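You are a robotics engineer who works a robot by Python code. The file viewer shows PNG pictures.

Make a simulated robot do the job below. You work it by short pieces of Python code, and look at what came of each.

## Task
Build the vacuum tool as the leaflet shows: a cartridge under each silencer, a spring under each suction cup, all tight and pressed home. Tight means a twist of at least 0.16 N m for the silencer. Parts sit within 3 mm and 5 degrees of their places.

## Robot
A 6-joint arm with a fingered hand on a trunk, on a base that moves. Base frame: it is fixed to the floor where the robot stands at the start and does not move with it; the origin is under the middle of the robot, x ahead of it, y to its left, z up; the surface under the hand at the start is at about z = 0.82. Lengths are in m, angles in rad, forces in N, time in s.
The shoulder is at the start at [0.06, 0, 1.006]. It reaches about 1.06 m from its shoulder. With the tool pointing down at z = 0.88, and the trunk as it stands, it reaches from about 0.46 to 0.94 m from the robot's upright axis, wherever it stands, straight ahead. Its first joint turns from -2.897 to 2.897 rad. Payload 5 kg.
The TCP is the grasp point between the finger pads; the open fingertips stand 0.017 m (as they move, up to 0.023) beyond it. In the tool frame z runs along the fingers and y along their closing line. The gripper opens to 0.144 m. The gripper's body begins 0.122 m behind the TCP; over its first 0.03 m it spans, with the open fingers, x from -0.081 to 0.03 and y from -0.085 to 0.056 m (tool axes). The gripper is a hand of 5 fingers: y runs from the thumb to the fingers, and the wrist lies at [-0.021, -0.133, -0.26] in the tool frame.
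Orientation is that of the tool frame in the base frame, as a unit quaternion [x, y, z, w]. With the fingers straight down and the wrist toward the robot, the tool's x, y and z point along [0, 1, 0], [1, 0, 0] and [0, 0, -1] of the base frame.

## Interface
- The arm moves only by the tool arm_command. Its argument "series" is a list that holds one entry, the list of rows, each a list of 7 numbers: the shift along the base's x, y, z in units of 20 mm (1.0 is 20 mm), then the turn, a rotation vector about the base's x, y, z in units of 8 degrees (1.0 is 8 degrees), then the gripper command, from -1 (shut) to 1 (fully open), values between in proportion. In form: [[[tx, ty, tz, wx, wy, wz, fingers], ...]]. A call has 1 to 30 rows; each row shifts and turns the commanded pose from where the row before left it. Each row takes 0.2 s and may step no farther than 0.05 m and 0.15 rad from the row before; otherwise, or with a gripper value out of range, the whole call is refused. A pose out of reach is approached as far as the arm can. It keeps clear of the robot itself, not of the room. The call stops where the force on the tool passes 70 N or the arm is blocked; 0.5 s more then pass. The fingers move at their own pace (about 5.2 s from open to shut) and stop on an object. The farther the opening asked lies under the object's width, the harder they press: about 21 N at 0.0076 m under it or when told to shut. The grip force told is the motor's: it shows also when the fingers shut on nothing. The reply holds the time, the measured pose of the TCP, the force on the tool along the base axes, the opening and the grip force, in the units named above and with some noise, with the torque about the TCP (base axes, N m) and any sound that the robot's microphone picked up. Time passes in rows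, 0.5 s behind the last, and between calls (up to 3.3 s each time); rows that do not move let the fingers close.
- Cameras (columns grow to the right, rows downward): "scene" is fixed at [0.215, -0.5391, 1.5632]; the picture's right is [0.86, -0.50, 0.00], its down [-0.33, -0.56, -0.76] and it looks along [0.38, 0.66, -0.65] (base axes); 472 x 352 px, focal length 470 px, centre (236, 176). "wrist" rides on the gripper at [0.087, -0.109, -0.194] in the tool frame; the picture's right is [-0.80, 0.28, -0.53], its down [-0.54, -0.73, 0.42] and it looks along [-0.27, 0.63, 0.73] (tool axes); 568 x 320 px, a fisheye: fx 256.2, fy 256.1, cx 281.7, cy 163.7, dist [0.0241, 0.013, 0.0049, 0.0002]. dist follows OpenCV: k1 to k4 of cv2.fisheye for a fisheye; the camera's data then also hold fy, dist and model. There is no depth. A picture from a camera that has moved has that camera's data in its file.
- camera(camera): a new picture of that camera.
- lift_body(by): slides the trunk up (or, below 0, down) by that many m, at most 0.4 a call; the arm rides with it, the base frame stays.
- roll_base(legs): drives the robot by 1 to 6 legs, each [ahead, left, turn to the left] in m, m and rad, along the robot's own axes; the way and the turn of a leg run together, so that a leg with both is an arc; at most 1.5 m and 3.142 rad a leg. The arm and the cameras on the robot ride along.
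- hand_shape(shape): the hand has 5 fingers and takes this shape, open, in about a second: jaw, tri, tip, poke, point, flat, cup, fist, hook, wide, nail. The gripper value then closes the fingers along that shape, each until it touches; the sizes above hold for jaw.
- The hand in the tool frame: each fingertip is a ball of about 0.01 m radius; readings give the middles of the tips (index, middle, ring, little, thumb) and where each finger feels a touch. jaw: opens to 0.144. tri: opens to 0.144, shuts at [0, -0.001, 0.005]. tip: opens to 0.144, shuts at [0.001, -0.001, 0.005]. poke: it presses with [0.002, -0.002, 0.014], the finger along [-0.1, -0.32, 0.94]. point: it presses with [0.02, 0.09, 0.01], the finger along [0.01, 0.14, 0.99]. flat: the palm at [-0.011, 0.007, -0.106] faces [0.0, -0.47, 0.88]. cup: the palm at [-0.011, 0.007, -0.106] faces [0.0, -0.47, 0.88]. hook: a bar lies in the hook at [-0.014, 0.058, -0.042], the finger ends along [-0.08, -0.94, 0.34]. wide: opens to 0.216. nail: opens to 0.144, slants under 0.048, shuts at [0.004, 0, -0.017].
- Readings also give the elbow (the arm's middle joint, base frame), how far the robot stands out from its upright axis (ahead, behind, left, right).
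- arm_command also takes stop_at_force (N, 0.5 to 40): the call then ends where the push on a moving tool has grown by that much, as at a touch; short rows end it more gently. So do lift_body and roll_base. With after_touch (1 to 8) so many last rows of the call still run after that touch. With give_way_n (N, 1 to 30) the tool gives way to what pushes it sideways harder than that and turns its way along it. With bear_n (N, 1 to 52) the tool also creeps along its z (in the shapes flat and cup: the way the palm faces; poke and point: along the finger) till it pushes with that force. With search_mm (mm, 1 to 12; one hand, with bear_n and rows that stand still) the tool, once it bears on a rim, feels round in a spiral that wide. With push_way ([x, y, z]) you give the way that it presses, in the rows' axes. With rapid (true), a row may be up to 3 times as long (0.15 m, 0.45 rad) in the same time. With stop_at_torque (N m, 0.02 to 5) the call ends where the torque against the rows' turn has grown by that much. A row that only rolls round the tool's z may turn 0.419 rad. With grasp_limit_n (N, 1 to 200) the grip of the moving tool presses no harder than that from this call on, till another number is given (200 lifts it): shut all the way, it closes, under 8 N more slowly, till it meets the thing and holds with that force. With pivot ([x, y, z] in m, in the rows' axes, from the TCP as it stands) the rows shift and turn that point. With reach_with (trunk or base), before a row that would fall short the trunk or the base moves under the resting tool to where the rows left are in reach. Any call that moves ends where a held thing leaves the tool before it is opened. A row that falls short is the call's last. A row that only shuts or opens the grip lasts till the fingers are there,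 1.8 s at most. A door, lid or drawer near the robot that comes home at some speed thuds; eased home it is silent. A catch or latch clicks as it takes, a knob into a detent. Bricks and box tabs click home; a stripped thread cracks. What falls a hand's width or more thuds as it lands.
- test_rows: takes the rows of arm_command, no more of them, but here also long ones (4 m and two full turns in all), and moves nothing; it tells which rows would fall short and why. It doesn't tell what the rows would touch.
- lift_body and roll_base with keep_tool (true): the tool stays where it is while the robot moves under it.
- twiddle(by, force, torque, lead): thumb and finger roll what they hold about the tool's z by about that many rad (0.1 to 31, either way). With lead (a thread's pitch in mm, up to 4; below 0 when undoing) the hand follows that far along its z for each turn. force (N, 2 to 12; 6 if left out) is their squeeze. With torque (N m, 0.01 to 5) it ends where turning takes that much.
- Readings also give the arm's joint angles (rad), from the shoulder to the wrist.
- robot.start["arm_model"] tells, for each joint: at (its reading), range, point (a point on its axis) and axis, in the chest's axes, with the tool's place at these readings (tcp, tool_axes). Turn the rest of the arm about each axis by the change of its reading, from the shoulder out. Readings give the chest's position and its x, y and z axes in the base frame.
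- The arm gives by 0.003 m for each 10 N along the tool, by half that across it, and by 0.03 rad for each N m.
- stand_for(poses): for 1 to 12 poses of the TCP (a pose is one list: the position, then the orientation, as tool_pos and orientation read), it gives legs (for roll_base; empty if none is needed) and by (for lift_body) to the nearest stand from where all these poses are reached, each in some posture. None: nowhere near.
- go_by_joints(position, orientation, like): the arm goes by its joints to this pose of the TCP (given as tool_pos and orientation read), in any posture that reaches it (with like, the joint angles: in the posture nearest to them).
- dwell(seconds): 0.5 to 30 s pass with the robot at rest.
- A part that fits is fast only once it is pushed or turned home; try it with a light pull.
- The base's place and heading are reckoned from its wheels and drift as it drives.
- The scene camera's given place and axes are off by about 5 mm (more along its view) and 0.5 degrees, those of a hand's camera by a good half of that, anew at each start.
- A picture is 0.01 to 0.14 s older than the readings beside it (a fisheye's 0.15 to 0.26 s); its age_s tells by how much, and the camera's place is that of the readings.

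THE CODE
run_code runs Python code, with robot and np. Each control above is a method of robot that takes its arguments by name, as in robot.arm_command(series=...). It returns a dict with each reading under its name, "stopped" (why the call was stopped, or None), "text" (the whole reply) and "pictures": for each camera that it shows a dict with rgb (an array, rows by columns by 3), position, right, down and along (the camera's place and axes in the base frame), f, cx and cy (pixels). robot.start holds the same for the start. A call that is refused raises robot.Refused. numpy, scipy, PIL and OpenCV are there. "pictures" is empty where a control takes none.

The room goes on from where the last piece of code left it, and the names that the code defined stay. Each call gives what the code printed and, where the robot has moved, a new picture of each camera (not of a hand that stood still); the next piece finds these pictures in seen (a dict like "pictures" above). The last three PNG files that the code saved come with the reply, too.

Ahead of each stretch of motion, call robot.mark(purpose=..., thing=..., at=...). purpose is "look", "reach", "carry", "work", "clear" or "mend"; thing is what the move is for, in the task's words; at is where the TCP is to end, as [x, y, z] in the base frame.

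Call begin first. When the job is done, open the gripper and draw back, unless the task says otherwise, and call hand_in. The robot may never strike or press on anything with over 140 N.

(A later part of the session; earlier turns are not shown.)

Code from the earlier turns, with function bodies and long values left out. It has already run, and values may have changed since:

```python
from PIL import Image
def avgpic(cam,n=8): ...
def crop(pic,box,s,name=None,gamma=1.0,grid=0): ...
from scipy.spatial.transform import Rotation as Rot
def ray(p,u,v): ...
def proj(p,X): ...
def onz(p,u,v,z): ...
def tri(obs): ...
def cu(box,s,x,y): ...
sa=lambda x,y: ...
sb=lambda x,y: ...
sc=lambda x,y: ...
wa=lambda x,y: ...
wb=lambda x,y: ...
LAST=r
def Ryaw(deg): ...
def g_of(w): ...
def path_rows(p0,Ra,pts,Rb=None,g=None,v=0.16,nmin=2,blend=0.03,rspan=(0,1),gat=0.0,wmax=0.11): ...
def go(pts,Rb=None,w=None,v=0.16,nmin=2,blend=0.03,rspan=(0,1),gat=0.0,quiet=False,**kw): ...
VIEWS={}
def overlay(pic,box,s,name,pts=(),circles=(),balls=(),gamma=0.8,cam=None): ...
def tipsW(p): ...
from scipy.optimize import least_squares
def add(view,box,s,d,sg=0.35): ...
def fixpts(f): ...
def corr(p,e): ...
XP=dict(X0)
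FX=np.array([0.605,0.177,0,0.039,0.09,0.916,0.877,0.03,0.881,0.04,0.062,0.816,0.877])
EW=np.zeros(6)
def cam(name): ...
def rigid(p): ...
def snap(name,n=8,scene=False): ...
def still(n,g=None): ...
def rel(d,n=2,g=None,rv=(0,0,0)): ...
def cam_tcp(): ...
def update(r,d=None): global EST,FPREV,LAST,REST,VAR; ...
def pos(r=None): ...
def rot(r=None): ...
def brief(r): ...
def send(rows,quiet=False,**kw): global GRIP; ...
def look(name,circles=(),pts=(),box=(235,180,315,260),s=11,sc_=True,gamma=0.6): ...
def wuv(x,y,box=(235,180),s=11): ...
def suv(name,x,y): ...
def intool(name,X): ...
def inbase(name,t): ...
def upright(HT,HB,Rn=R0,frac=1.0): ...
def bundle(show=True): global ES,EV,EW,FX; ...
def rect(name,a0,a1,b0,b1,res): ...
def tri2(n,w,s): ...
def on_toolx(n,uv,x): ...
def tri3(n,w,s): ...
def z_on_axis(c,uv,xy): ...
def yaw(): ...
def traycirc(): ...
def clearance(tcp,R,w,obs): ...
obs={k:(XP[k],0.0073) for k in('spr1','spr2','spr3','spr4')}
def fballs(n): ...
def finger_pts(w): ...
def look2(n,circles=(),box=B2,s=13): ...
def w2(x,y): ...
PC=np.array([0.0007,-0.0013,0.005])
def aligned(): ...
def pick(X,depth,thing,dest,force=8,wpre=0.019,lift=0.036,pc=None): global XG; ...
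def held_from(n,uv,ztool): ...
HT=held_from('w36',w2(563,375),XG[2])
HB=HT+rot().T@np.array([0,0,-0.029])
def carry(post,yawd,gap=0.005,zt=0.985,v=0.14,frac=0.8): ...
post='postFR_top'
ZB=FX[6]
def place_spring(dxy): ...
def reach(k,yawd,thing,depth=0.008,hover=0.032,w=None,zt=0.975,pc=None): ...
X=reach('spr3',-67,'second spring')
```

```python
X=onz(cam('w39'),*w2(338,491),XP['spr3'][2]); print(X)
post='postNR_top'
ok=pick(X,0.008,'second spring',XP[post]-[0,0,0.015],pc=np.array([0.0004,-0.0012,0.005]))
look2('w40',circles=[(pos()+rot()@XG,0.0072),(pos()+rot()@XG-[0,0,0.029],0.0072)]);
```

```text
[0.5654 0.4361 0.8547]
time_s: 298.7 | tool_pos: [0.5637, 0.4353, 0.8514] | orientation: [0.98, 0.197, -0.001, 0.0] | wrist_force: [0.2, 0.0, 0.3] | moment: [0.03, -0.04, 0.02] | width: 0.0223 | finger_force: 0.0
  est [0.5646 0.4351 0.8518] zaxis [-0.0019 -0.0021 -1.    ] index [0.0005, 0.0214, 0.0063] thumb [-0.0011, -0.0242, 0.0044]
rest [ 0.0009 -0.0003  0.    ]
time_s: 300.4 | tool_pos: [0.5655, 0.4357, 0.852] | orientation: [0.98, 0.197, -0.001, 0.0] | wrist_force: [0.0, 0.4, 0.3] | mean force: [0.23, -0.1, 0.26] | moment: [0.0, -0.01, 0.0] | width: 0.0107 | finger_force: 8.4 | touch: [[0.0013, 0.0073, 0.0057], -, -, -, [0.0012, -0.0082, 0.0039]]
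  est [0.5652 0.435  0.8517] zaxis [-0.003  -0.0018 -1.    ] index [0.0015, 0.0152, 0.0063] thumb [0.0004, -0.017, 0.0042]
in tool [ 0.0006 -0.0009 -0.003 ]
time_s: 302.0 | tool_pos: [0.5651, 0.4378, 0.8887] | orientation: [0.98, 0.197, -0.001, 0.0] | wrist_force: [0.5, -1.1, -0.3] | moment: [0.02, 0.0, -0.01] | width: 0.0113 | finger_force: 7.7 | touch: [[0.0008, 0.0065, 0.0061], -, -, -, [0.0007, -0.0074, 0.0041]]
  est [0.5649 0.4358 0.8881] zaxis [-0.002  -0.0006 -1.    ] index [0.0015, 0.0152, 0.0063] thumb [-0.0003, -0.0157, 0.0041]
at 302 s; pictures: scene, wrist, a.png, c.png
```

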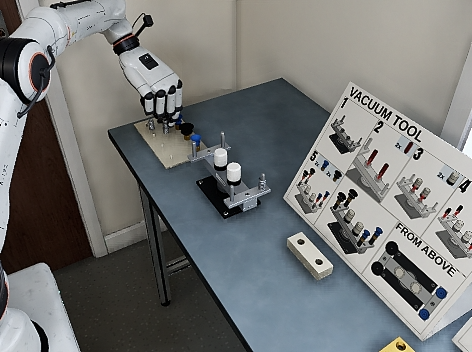

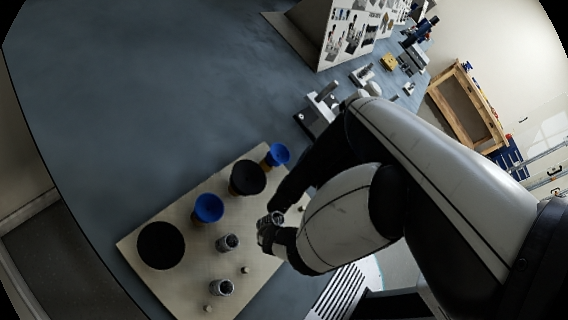

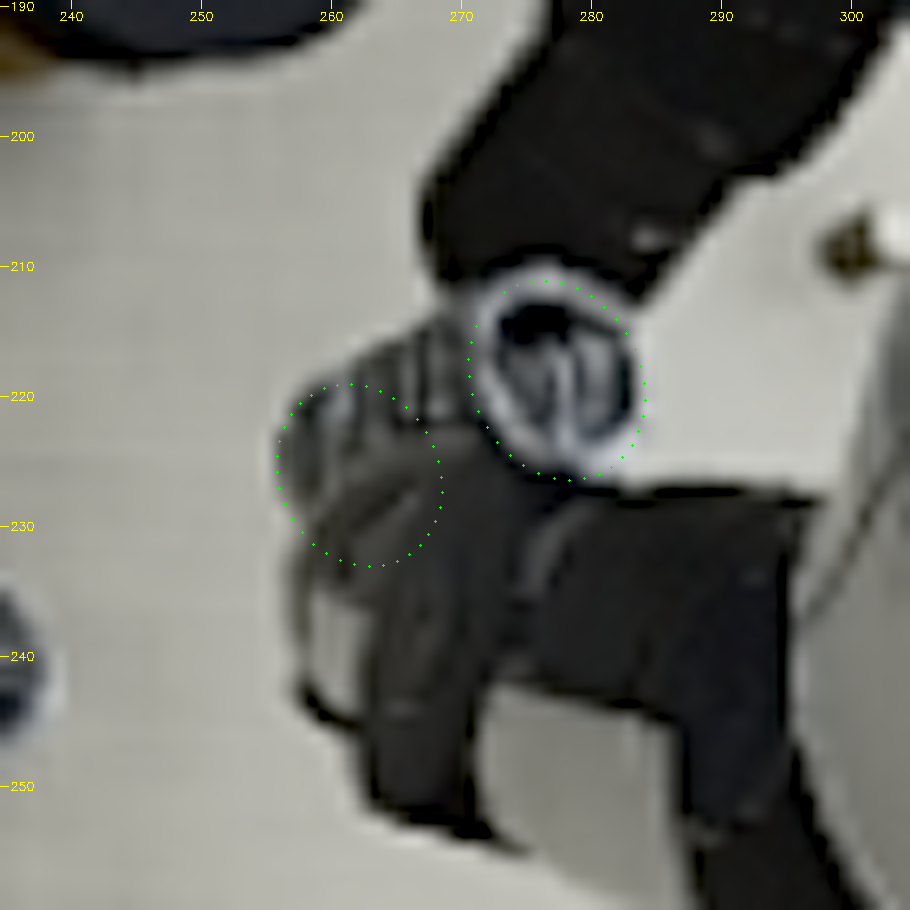

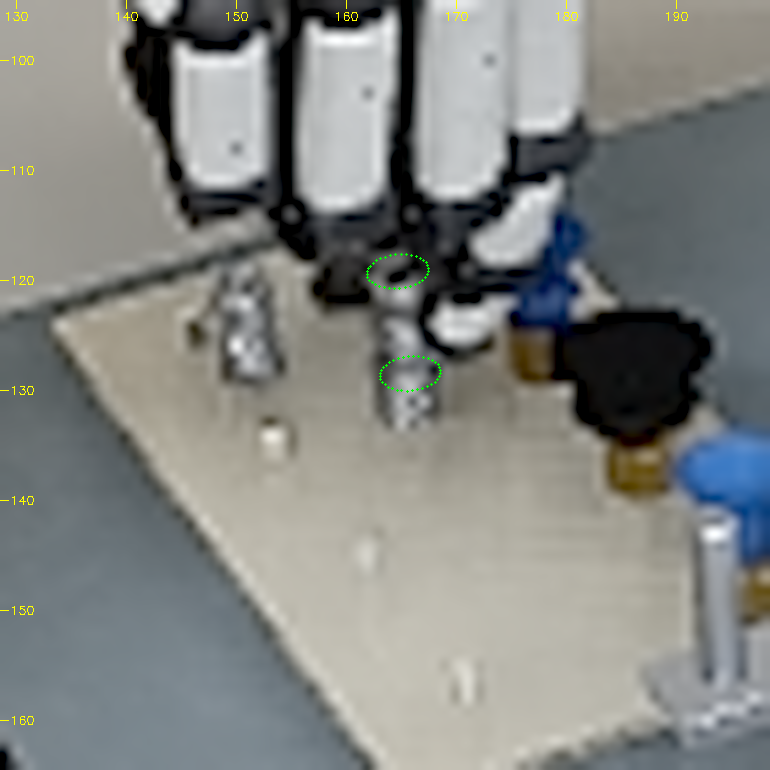

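```python
HT=held_from('w40',w2(560,375),XG[2]); HB=HT+rot().T@np.array([0,0,-0.029]); print(HT,HB)
r=carry(post,-35)
look2('w41',circles=[(pos()+rot()@HT,0.0072),(pos()+rot()@HB,0.0072),(XP[post],0.004),(XP[post]-[0,0,0.0407],0.004)]);
```

```text
[ 0.0006 -0.0005 -0.003 ] [ 0.0007 -0.0005  0.026 ]
time_s: 307.1 | tool_pos: [0.5637, 0.0855, 0.9608] | orientation: [0.887, 0.462, -0.001, -0.002] | wrist_force: [-0.3, 0.4, -0.1] | moment: [-0.01, -0.02, -0.02] | width: 0.01 | finger_force: 8.2 | touch: [[0.001, 0.0077, 0.0057], -, -, -, [0.001, -0.008, 0.0037]]
  est [0.5639 0.0844 0.9615] zaxis [-0.0029 -0.0007 -1.    ] index [0.0007, 0.0149, 0.0061] thumb [0.0005, -0.0173, 0.0038]
bottom-post [ 0.0002 -0.0018  0.006 ]
at 307 s; pictures: scene, wrist, a.png, c.png
```

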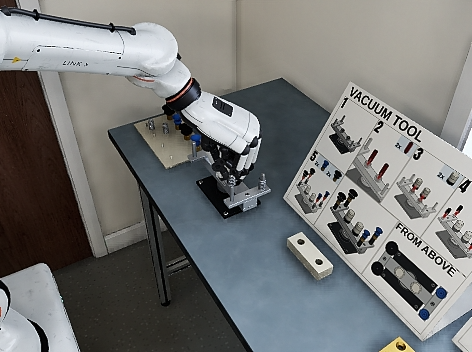

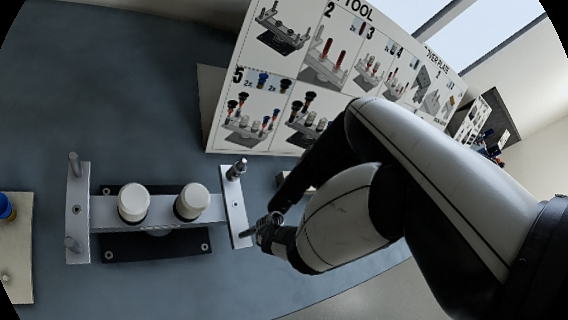

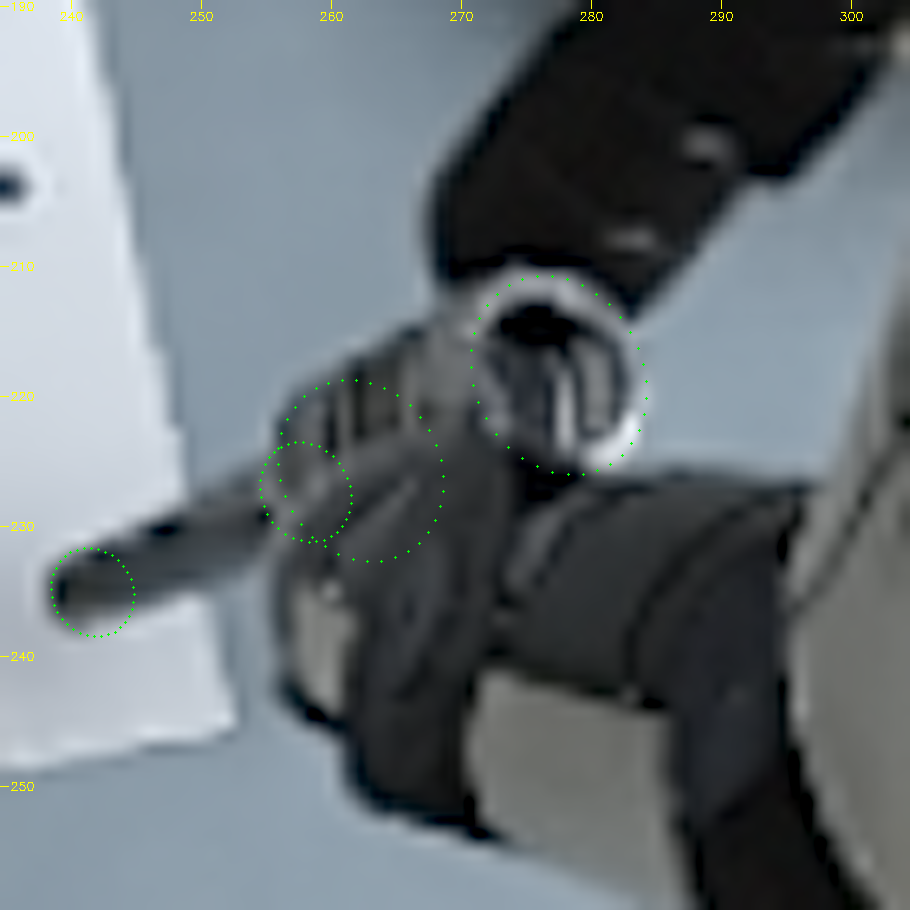

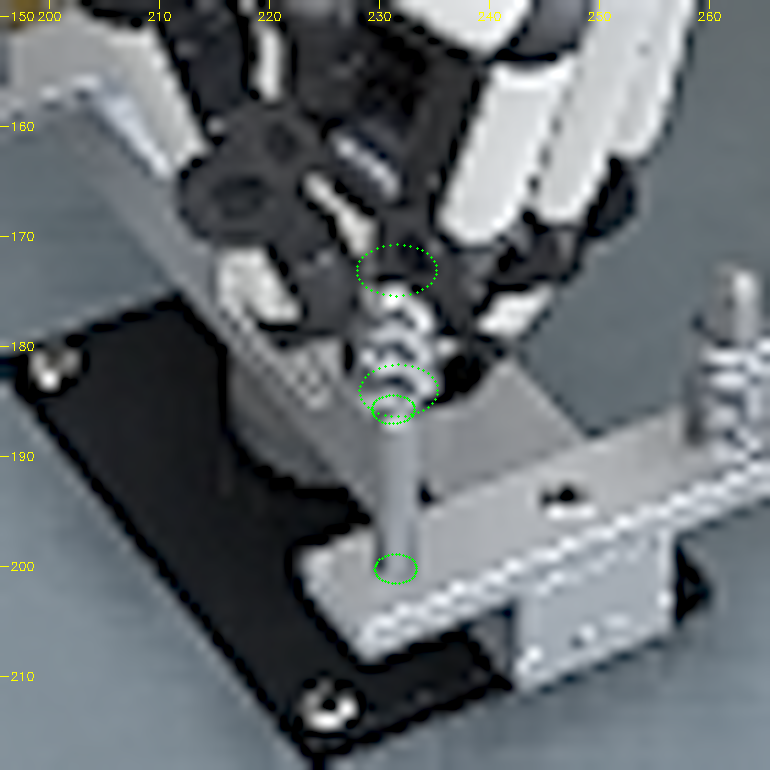

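```python
ok=place_spring([0.0001,0.0016])
look2('w42',circles=[(np.r_[XP[post][:2],ZB+0.029],0.0072),(np.r_[XP[post][:2],ZB],0.0072),(XP[post],0.0037)]); print(LAST['fingertips'])
X=XP['spr2']; Rt=Ryaw(-86); p=pos(); t=X+[0,0,-0.003]
rows=path_rows(p,rot(),[[p[0],p[1],0.975],[t[0],t[1],0.97],t],Rt,None,blend=[0.025,0.055],rspan=(0.1,0.9),wmax=0.13)
print(robot.test_rows(series=[[list(map(float,x)) for x in rows]])['text'])
```

```text
time_s: 309.9 | tool_pos: [0.564, 0.0881, 0.9138] | orientation: [0.887, 0.462, -0.001, -0.002] | wrist_force: [0.5, -0.4, 0.2] | moment: [-0.04, -0.02, 0.0] | width: 0.0109 | finger_force: 8.4 | touch: [[0.0009, 0.0071, 0.0055], -, -, -, [0.001, -0.0081, 0.0044]]
  est [0.5638 0.087  0.9148] zaxis [-0.0035  0.     -1.    ] index [0.0007, 0.0149, 0.0061] thumb [0.0005, -0.0173, 0.0038]
bottom z 0.8888024476163785
time_s: 311.4 | tool_pos: [0.5641, 0.0881, 0.9142] | orientation: [0.887, 0.462, -0.001, -0.002] | wrist_force: [0.8, -0.4, -0.4] | mean force: [0.05, 0.11, -0.24] | moment: [-0.01, 0.04, 0.03] | width: 0.023 | finger_force: 0.0
  est [0.5637 0.0874 0.915 ] zaxis [-0.0031  0.0002 -1.    ] index [0.0014, 0.0215, 0.0053] thumb [0.0006, -0.0234, 0.0041]
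[[0.0014, 0.0215, 0.0053], [-0.0118, -0.0054, -0.0701], [-0.0347, -0.0093, -0.0814], [-0.0514, -0.0106, -0.0901], [0.0006, -0.0234, 0.0041]]
would fall short: row 18, 19 (row 18: joint 5 at its end (1 is at the shoulder); short by 0.017 m and 0.035 rad; no clear posture reaches the last pose from here; it does with the base 0.071 m ahead and 0.071 to the left; it does with the tool turned by [0.192, -0.175, 0.0] rad about the base axes; with reach_with the robot looks for a place from which the rows are in reach)
fingertips at the last pose, as now bent (base frame): [[0.578, 0.447, 0.845], [0.563, 0.473, 0.921], [0.54, 0.476, 0.932], [0.523, 0.477, 0.941], [0.575, 0.492, 0.847]]
at 311 s; pictures: scene, wrist, a.png, c.png
```

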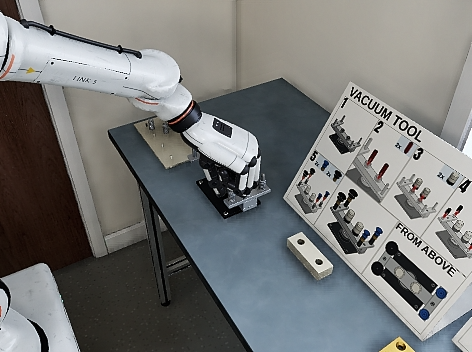

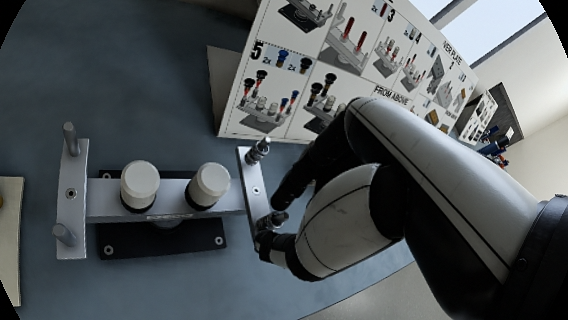

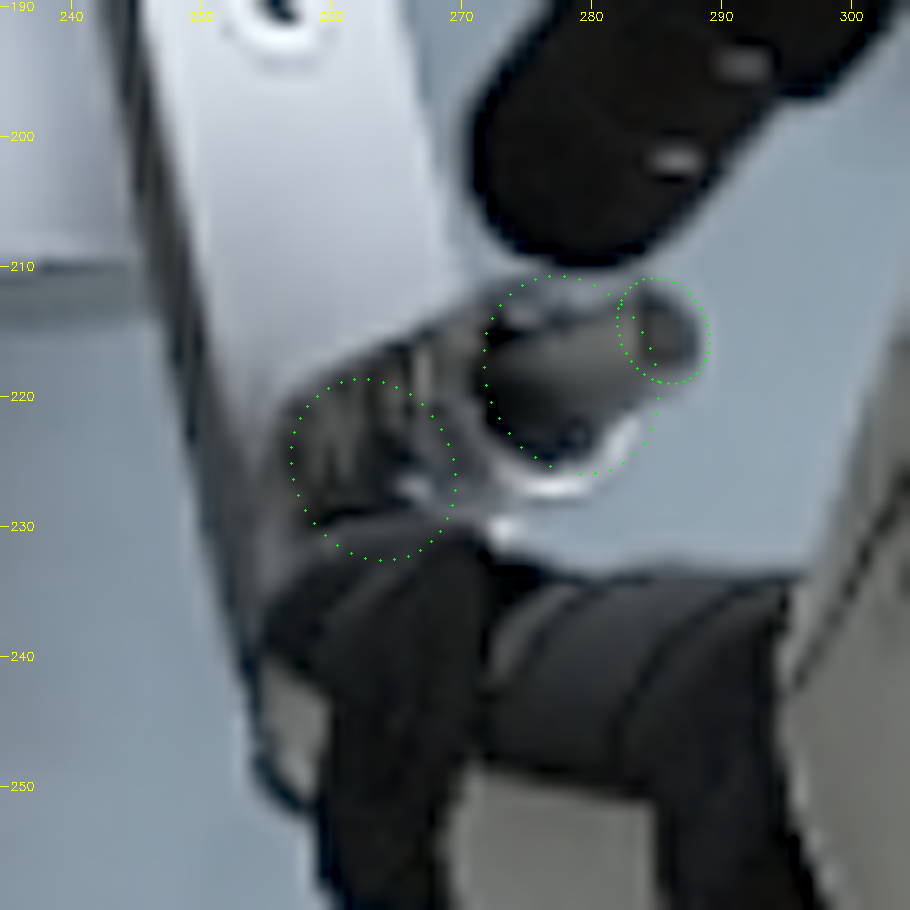

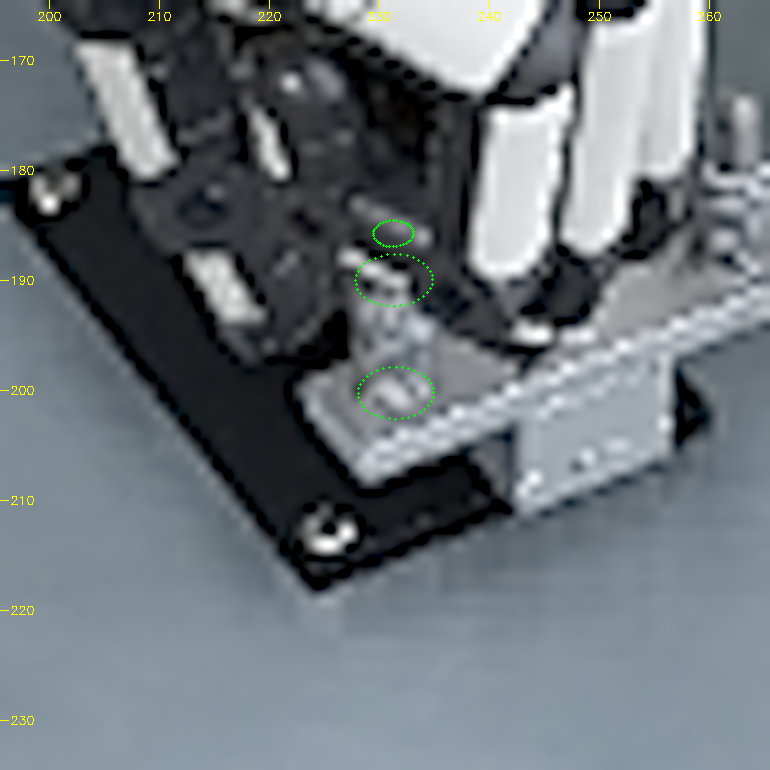

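```python
o={k:v for k,v in obs.items() if k not in('spr4','spr3','spr2')}
for y in (-82,-79,-76,-72,80,85,90):
    Rt=Ryaw(y)
    rows=path_rows(p,rot(),[[p[0],p[1],0.975],[t[0],t[1],0.97],t],Rt,None,blend=[0.025,0.055],rspan=(0.1,0.9),wmax=0.14)
    print(y,clearance(X+[0,0,-0.003]-Rt@[0.0005,-0.0012,0],Rt,0.023,o),robot.test_rows(series=[[list(map(float,x)) for x in rows]])['text'].split('\n')[0][:150])
am=robot.start['arm_model']
def fk(q):
    R=np.eye(3); T=np.zeros(3)
    for i in range(7):
        a=np.array(am['axis'][i]); 
        if np.linalg.norm(a)<0.5: continue
        Ri=Rot.from_rotvec(a/np.linalg.norm(a)*(q[i]-am['at'][i])).as_matrix(); pt=np.array(am['point'][i])
        T=T+R@(pt-Ri@pt); R=R@Ri
    return R@np.array(am['tcp'])+T+np.array(LAST['chest position']),R@np.array(am['tool_axes']).T
def ik(P,R,q0):
    f=lambda q:np.r_[fk(q)[0]-P,0.3*Rot.from_matrix(fk(q)[1]@R.T).as_rotvec(),q[2]]
    s=least_squares(f,q0); return s.x,s.cost
for seq in ((-35,-50,-67,-72,-76,-79,-82),(-35,-15,0,15,30,45,60,75,85)):
    q=np.array(LAST['joint angles'])
    for y in seq:
        q,c=ik(t,Ryaw(y),q); print(y,q.round(2),round(c,8))
```

```text
-82 (np.float64(0.004598959571206962), 'black2') would fall short: row 18, 19 (row 18: joint 5 at its end (1 is at the shoulder); short by 0.006 m and 0.017 rad; the last pose is in reach with the tr
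-79 (np.float64(0.0029504215249518823), 'black2') would fall short: row 19 (row 19: joint 5 at its end (1 is at the shoulder); short by 0.012 m and 0.017 rad; another posture of the arm reaches the la
-76 (np.float64(0.0014396116391932473), 'black2') every row is in reach
-72 (np.float64(-0.0003169345690907984), 'black2') every row is in reach
80 (np.float64(0.004543235943765513), 'black1') every row is in reach
85 (np.float64(0.007443886220665554), 'black1') every row is in reach
90 (np.float64(0.009441943868695984), 'spr1') every row is in reach
-35 [-0.93  0.74  0.    1.24 -1.11  1.46  1.39] 0.0
-50 [-0.93  0.86  0.    1.04 -1.17  1.74  1.42] 0.0
-67 [-0.92  1.03  0.    0.73 -1.28  2.11  1.38] 0.0
-72 [-0.92  1.1   0.    0.61 -1.34  2.25  1.34] 0.0
-76 [-0.91  1.17  0.    0.49 -1.43  2.4   1.27] 0.0
-79 [-0.9   1.25  0.    0.33 -1.56  2.57  1.14] 0.0
-82 [-0.9   1.32 -0.    0.21 -1.7   2.75  1.01] 5.13e-06
-35 [-0.93  0.74  0.    1.24 -1.11  1.46  1.39] 0.0
-15 [-0.9   0.62  0.    1.45 -1.05  1.1   1.28] 0.0
0 [-0.87  0.55  0.    1.56 -0.98  0.85  1.14] 0.0
15 [-0.81  0.5   0.    1.64 -0.83  0.62  0.89] 0.0
30 [-0.75  0.48 -0.    1.67 -0.49  0.45  0.42] 0.0
45 [-0.69  0.49  0.    1.66  0.06  0.42 -0.33] 0.0
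60 [-0.63  0.52  0.    1.6   0.41  0.55 -0.98] 0.0
75 [-0.59  0.58 -0.    1.5   0.5   0.77 -1.4 ] 0.0
85 [-0.57  0.64  0.    1.42  0.48  0.93 -1.61] 0.0
at 311 s; pictures: scene, wrist
```

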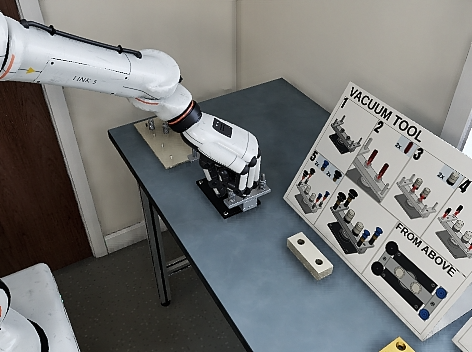

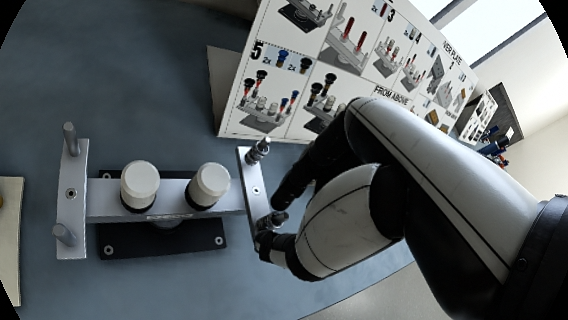

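```python
def reach(k,yawd,thing,depth=0.008,hover=0.032,w=None,zt=0.975,pc=None,wmax=0.13):
    X=XP[k]; Rt=Ryaw(yawd); t=X+[0,0,-depth]-Rt@(PC if pc is None else pc)
    p=pos()
    L=np.linalg.norm(t[:2]-p[:2])+2*zt-p[2]-t[2]-hover; s0=min(0.3,max(0.02,(zt-p[2]-0.02))/L)
    rows=path_rows(p,rot(),[[p[0],p[1],zt],[t[0],t[1],min(zt-0.005,0.985)],t+[0,0,hover]],Rt,None if w is None else g_of(w),blend=[0.025,0.055],rspan=(s0,0.95),gat=s0,wmax=wmax)
    tx=robot.test_rows(series=[[list(map(float,x)) for x in rows]])['text']; assert tx.startswith('every'),tx
    robot.mark(purpose='reach',thing=thing,at=[float(x) for x in t])
    r=send(rows); print(r['fingertips']); return X
X=reach('spr2',87,'third spring',wmax=0.14)
look2('w43',circles=[(X,0.0072),(X-[0,0,0.029],0.0072)]);
overlay(VIEWS['w43'],(170,150,330,290),6,'b.png',circles=traycirc()+[(XP[k],0.003) for k in('pin2','pin3','pin4')],cam=cam('w43'),gamma=0.6);
```

```text
time_s: 317.2 | tool_pos: [0.5752, 0.47, 0.8829] | orientation: [0.026, 1.0, 0.001, -0.002] | wrist_force: [-0.7, 0.1, -0.1] | moment: [-0.04, -0.04, -0.03] | width: 0.023 | finger_force: 0.0
  est [0.5757 0.4704 0.8829] zaxis [-0.0036  0.0023 -1.    ] index [0.0014, 0.0215, 0.0053] thumb [0.0006, -0.0234, 0.0041]
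[[0.0014, 0.0215, 0.0053], [-0.0132, -0.0047, -0.0673], [-0.0351, -0.0097, -0.0792], [-0.0507, -0.0113, -0.0878], [0.0006, -0.0234, 0.0041]]
at 317 s; pictures: scene, wrist, a.png, c.png, b.png
```

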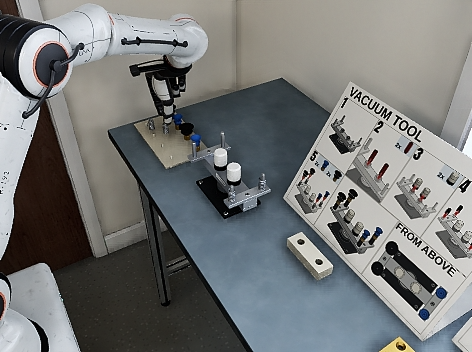

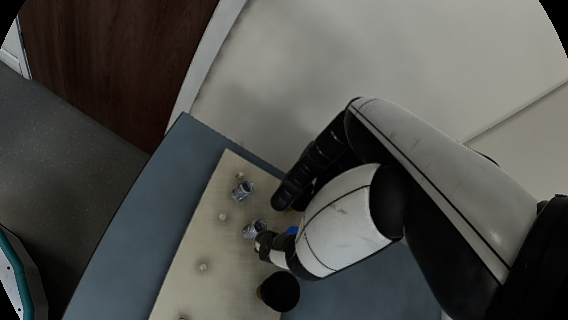

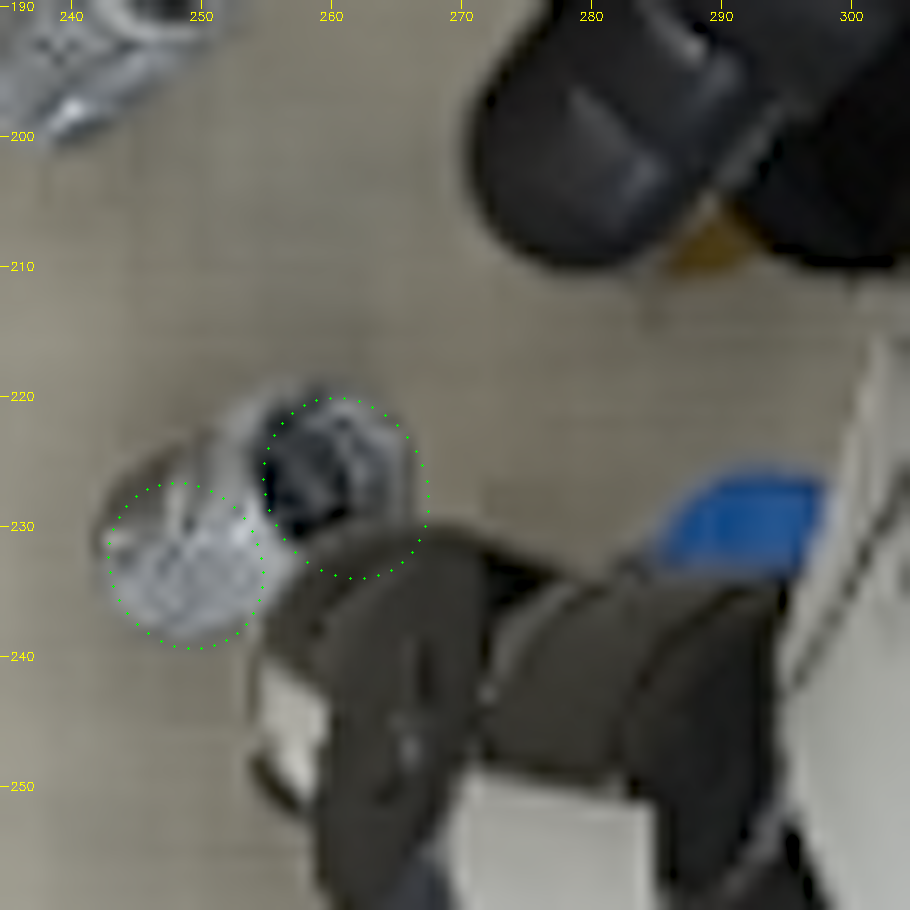

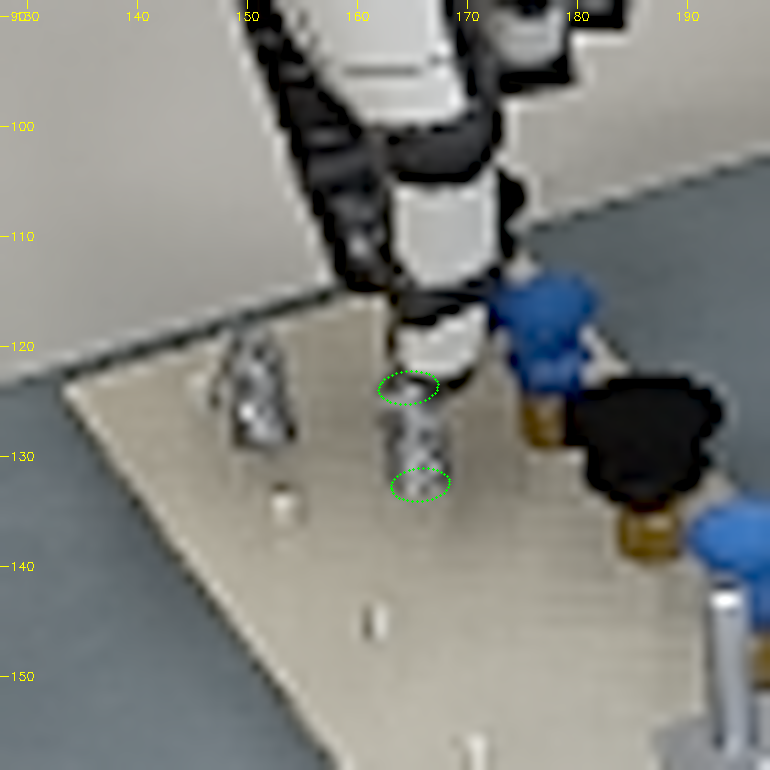

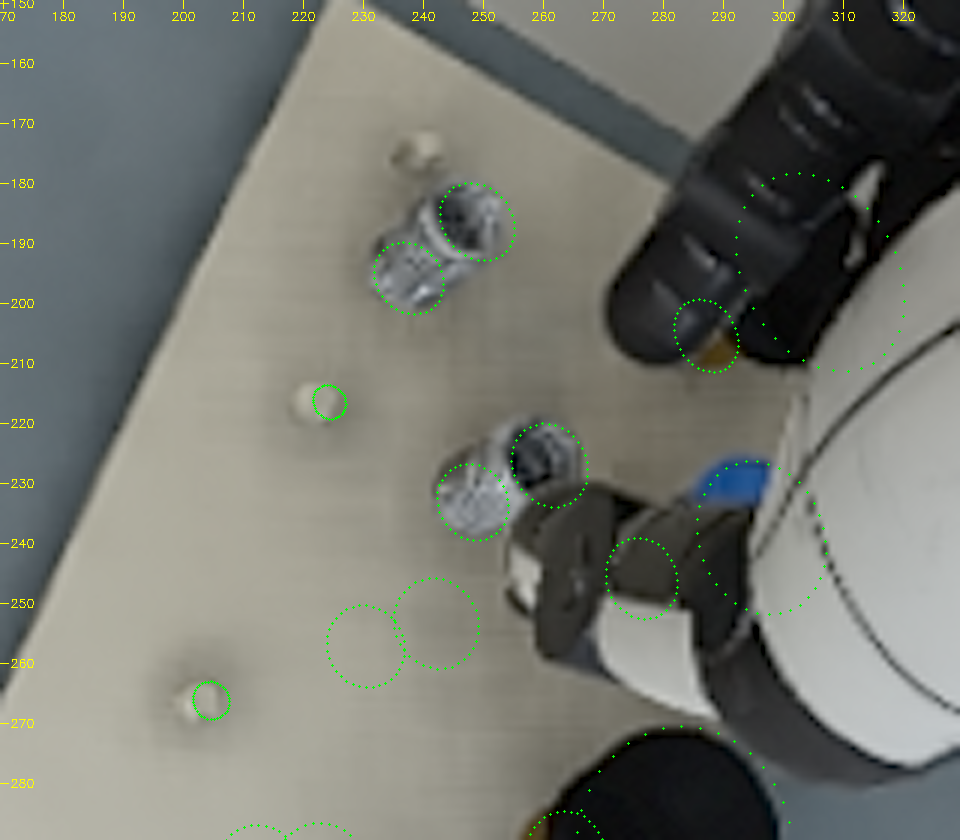

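```python
X=onz(cam('w43'),*w2(327,473),XP['spr2'][2]); print(X)
post='postFL_top'
ok=pick(X,0.008,'third spring',XP[post]-[0,0,0.015],pc=np.array([0.0006,-0.0010,0.005]),lift=0.045)
look2('w44',circles=[(pos()+rot()@XG,0.0072),(pos()+rot()@XG-[0,0,0.029],0.0072)]);
```

```text
[0.5731 0.4695 0.8547]
time_s: 319.0 | tool_pos: [0.5757, 0.4699, 0.8501] | orientation: [0.026, 1.0, 0.001, -0.002] | wrist_force: [-0.2, 0.2, 0.2] | moment: [0.02, 0.0, 0.01] | width: 0.023 | finger_force: 0.0
  est [0.5759 0.4701 0.8502] zaxis [-0.004   0.0025 -1.    ] index [0.0014, 0.0215, 0.0053] thumb [0.0006, -0.0234, 0.0041]
rest [-0.0022  0.0004  0.    ]
time_s: 320.7 | tool_pos: [0.5746, 0.4713, 0.8516] | orientation: [0.026, 1.0, 0.001, -0.002] | wrist_force: [0.0, 0.1, 0.1] | mean force: [0.01, -0.3, 0.13] | moment: [-0.01, 0.0, -0.03] | width: 0.0119 | finger_force: 8.5 | touch: [[-0.0002, 0.0069, 0.005], -, -, -, [-0.0004, -0.0086, 0.0038]]
  est [0.5738 0.4708 0.8509] zaxis [-0.0025  0.0029 -1.    ] index [0.001, 0.014, 0.0058] thumb [-0.0001, -0.0181, 0.0034]
in tool [ 0.0007 -0.0014 -0.0038]
time_s: 322.3 | tool_pos: [0.5722, 0.4708, 0.8963] | orientation: [0.026, 1.0, 0.001, -0.002] | wrist_force: [0.8, 0.2, -0.6] | moment: [0.01, -0.01, -0.03] | width: 0.0119 | finger_force: 7.8 | touch: [[0.0014, 0.0077, 0.0051], -, -, -, [-0.0004, -0.0091, 0.0038]]
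  est [0.5732 0.4706 0.8961] zaxis [-0.0034  0.003  -1.    ] index [0.001, 0.014, 0.0058] thumb [-0.0001, -0.0181, 0.0034]
at 322 s; pictures: scene, wrist, a.png, c.png
```

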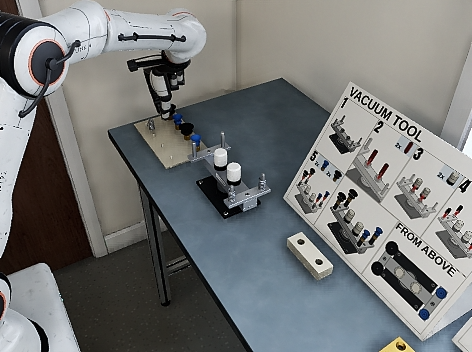

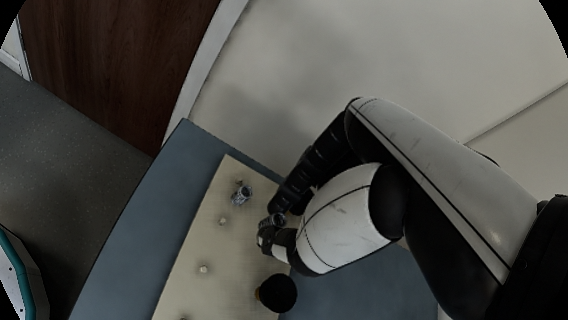

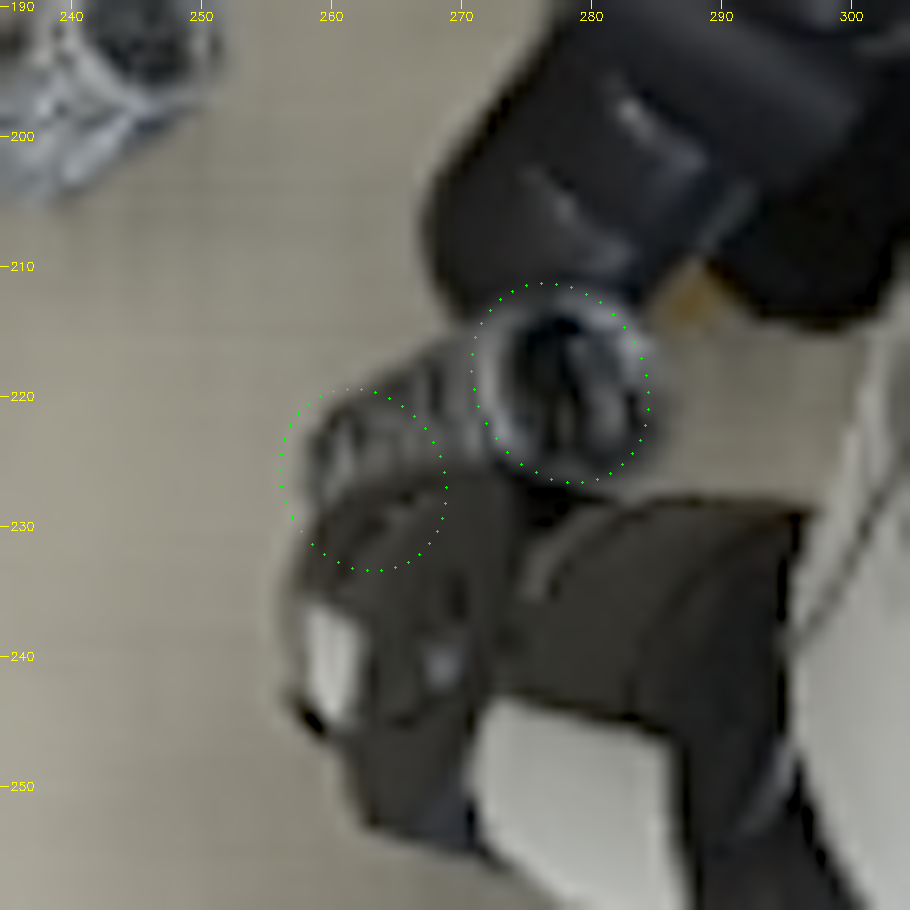

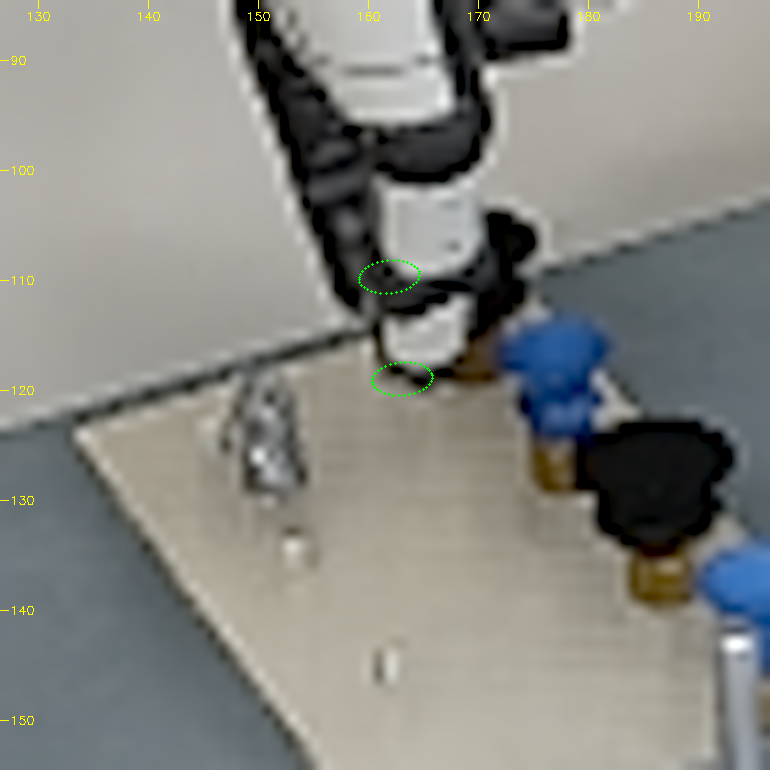

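```python
HT=held_from('w44',w2(570,386),XG[2]); HB=held_from('w44',w2(383,487),XG[2]+0.029); print(HT,HB)
r=carry(post,15,zt=0.98)
look2('w45',circles=[(pos()+rot()@HT,0.0072),(pos()+rot()@HB,0.0072),(XP[post],0.004),(XP[post]-[0,0,0.0407],0.004)]);
```

```text
[-0.     -0.0013 -0.0038] [-0.0011 -0.0012  0.0252]
time_s: 327.1 | tool_pos: [0.6412, 0.2634, 0.9594] | orientation: [0.608, 0.794, 0.009, -0.01] | wrist_force: [-0.3, -0.2, -0.6] | moment: [0.0, 0.02, -0.01] | width: 0.0119 | finger_force: 7.6 | touch: [[-0.0002, 0.0071, 0.0047], -, -, -, [0.0001, -0.0089, 0.0042]]
  est [0.6411 0.2633 0.9589] zaxis [-0.0044  0.0243 -0.9997] index [0.001, 0.014, 0.0058] thumb [-0.0002, -0.0173, 0.0038]
bottom-post [ 0.0004 -0.0002  0.0041]
at 327 s; pictures: scene, wrist, a.png, c.png
```

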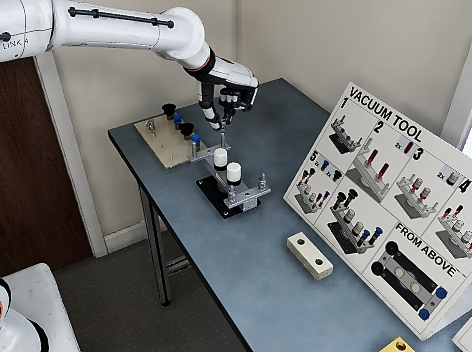

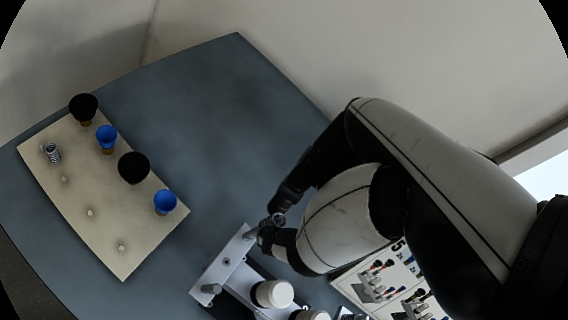

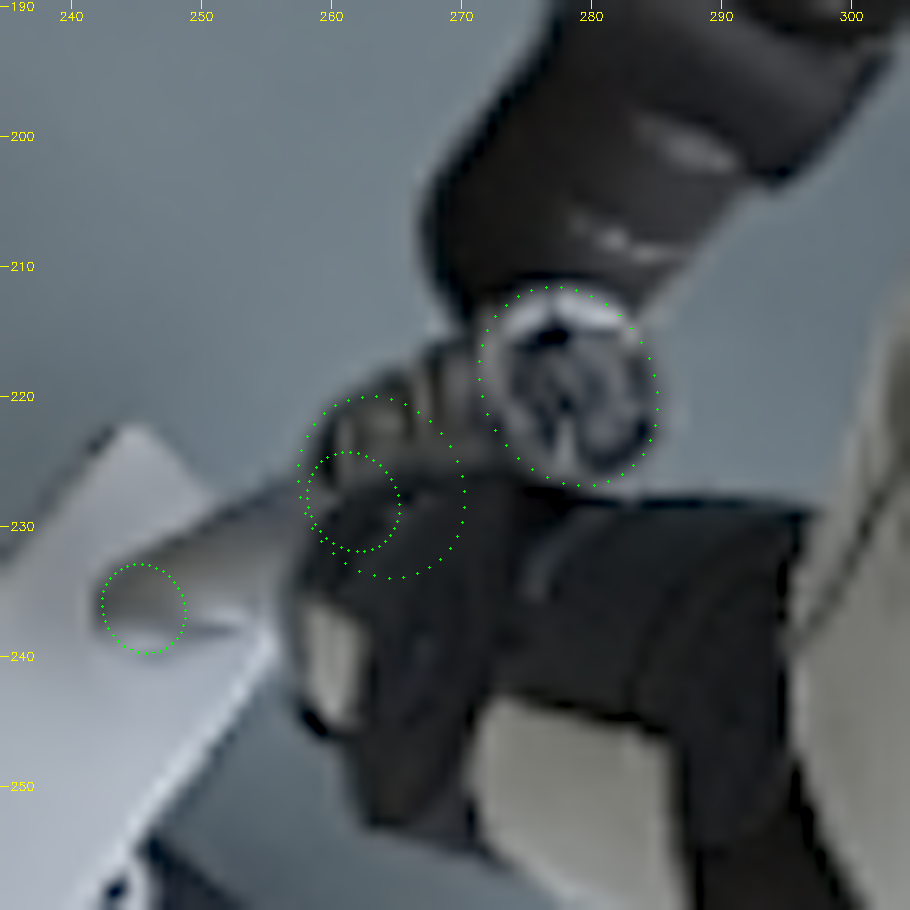

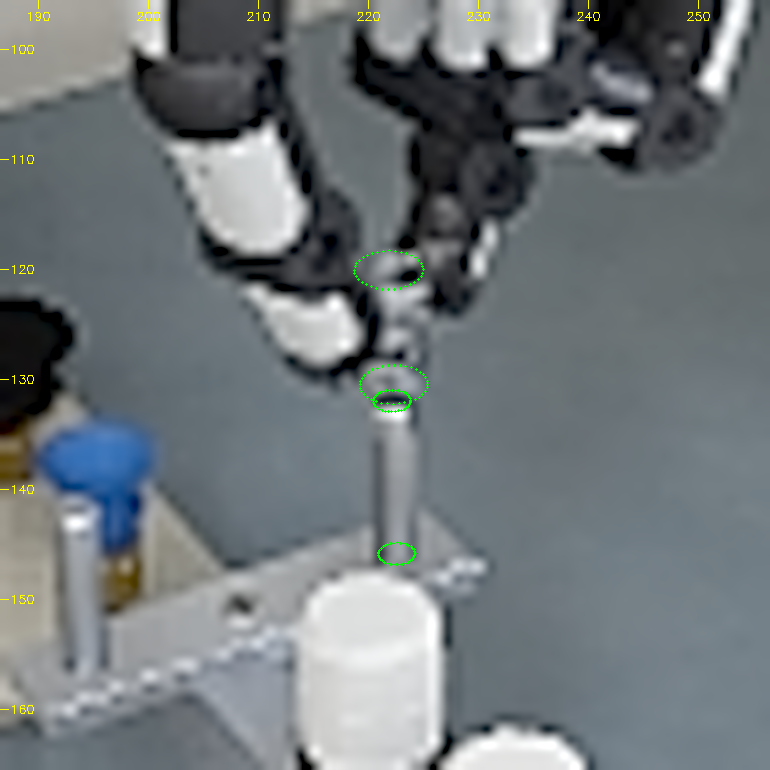

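```python
ok=place_spring([-0.0003,0.0010])
look2('w46',circles=[(np.r_[XP[post][:2],ZB+0.029],0.0072),(np.r_[XP[post][:2],ZB],0.0072),(XP[post],0.0037)])
import shutil; Image.open('a.png').save('b.png')
if ok:
    X=reach('spr1',-18,'fourth spring')
    look2('w47',circles=[(X,0.0072),(X-[0,0,0.029],0.0072)]);
```

```text
time_s: 329.9 | tool_pos: [0.6405, 0.2643, 0.9129] | orientation: [0.608, 0.794, 0.009, -0.009] | wrist_force: [0.6, -1.1, 0.9] | moment: [0.0, 0.03, -0.01] | width: 0.0117 | finger_force: 7.8 | touch: [[0.0007, 0.0071, 0.0049], -, -, -, [0.001, -0.0093, 0.0042]]
  est [0.6406 0.264  0.9135] zaxis [-0.0032  0.0227 -0.9997] index [0.001, 0.014, 0.0058] thumb [0.0007, -0.0182, 0.0041]
bottom z 0.8883048381071555
time_s: 331.4 | tool_pos: [0.6406, 0.2643, 0.9134] | orientation: [0.608, 0.794, 0.009, -0.01] | wrist_force: [0.1, 0.6, 0.7] | mean force: [-0.16, -0.08, -0.07] | moment: [-0.01, 0.02, -0.03] | width: 0.0223 | finger_force: 0.1
  est [0.6405 0.2639 0.9136] zaxis [-0.0033  0.0235 -0.9997] index [0.0006, 0.0217, 0.0059] thumb [0.0002, -0.0222, 0.0044]
time_s: 335.5 | tool_pos: [0.5495, 0.502, 0.8842] | orientation: [0.808, 0.59, 0.001, -0.003] | wrist_force: [-0.3, 0.0, 0.6] | moment: [-0.03, 0.02, 0.0] | width: 0.0253 | finger_force: 0.1
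  est [0.5493 0.502  0.8838] zaxis [-0.0029  0.0057 -1.    ] index [0.007, 0.0216, 0.0063] thumb [0.0002, -0.0222, 0.0044]
[[0.007, 0.0216, 0.0063], [-0.017, -0.0048, -0.067], [-0.0359, -0.01, -0.0787], [-0.0519, -0.0127, -0.0874], [0.0002, -0.0222, 0.0044]]
at 336 s; pictures: scene, wrist, b.png, a.png, c.png
```

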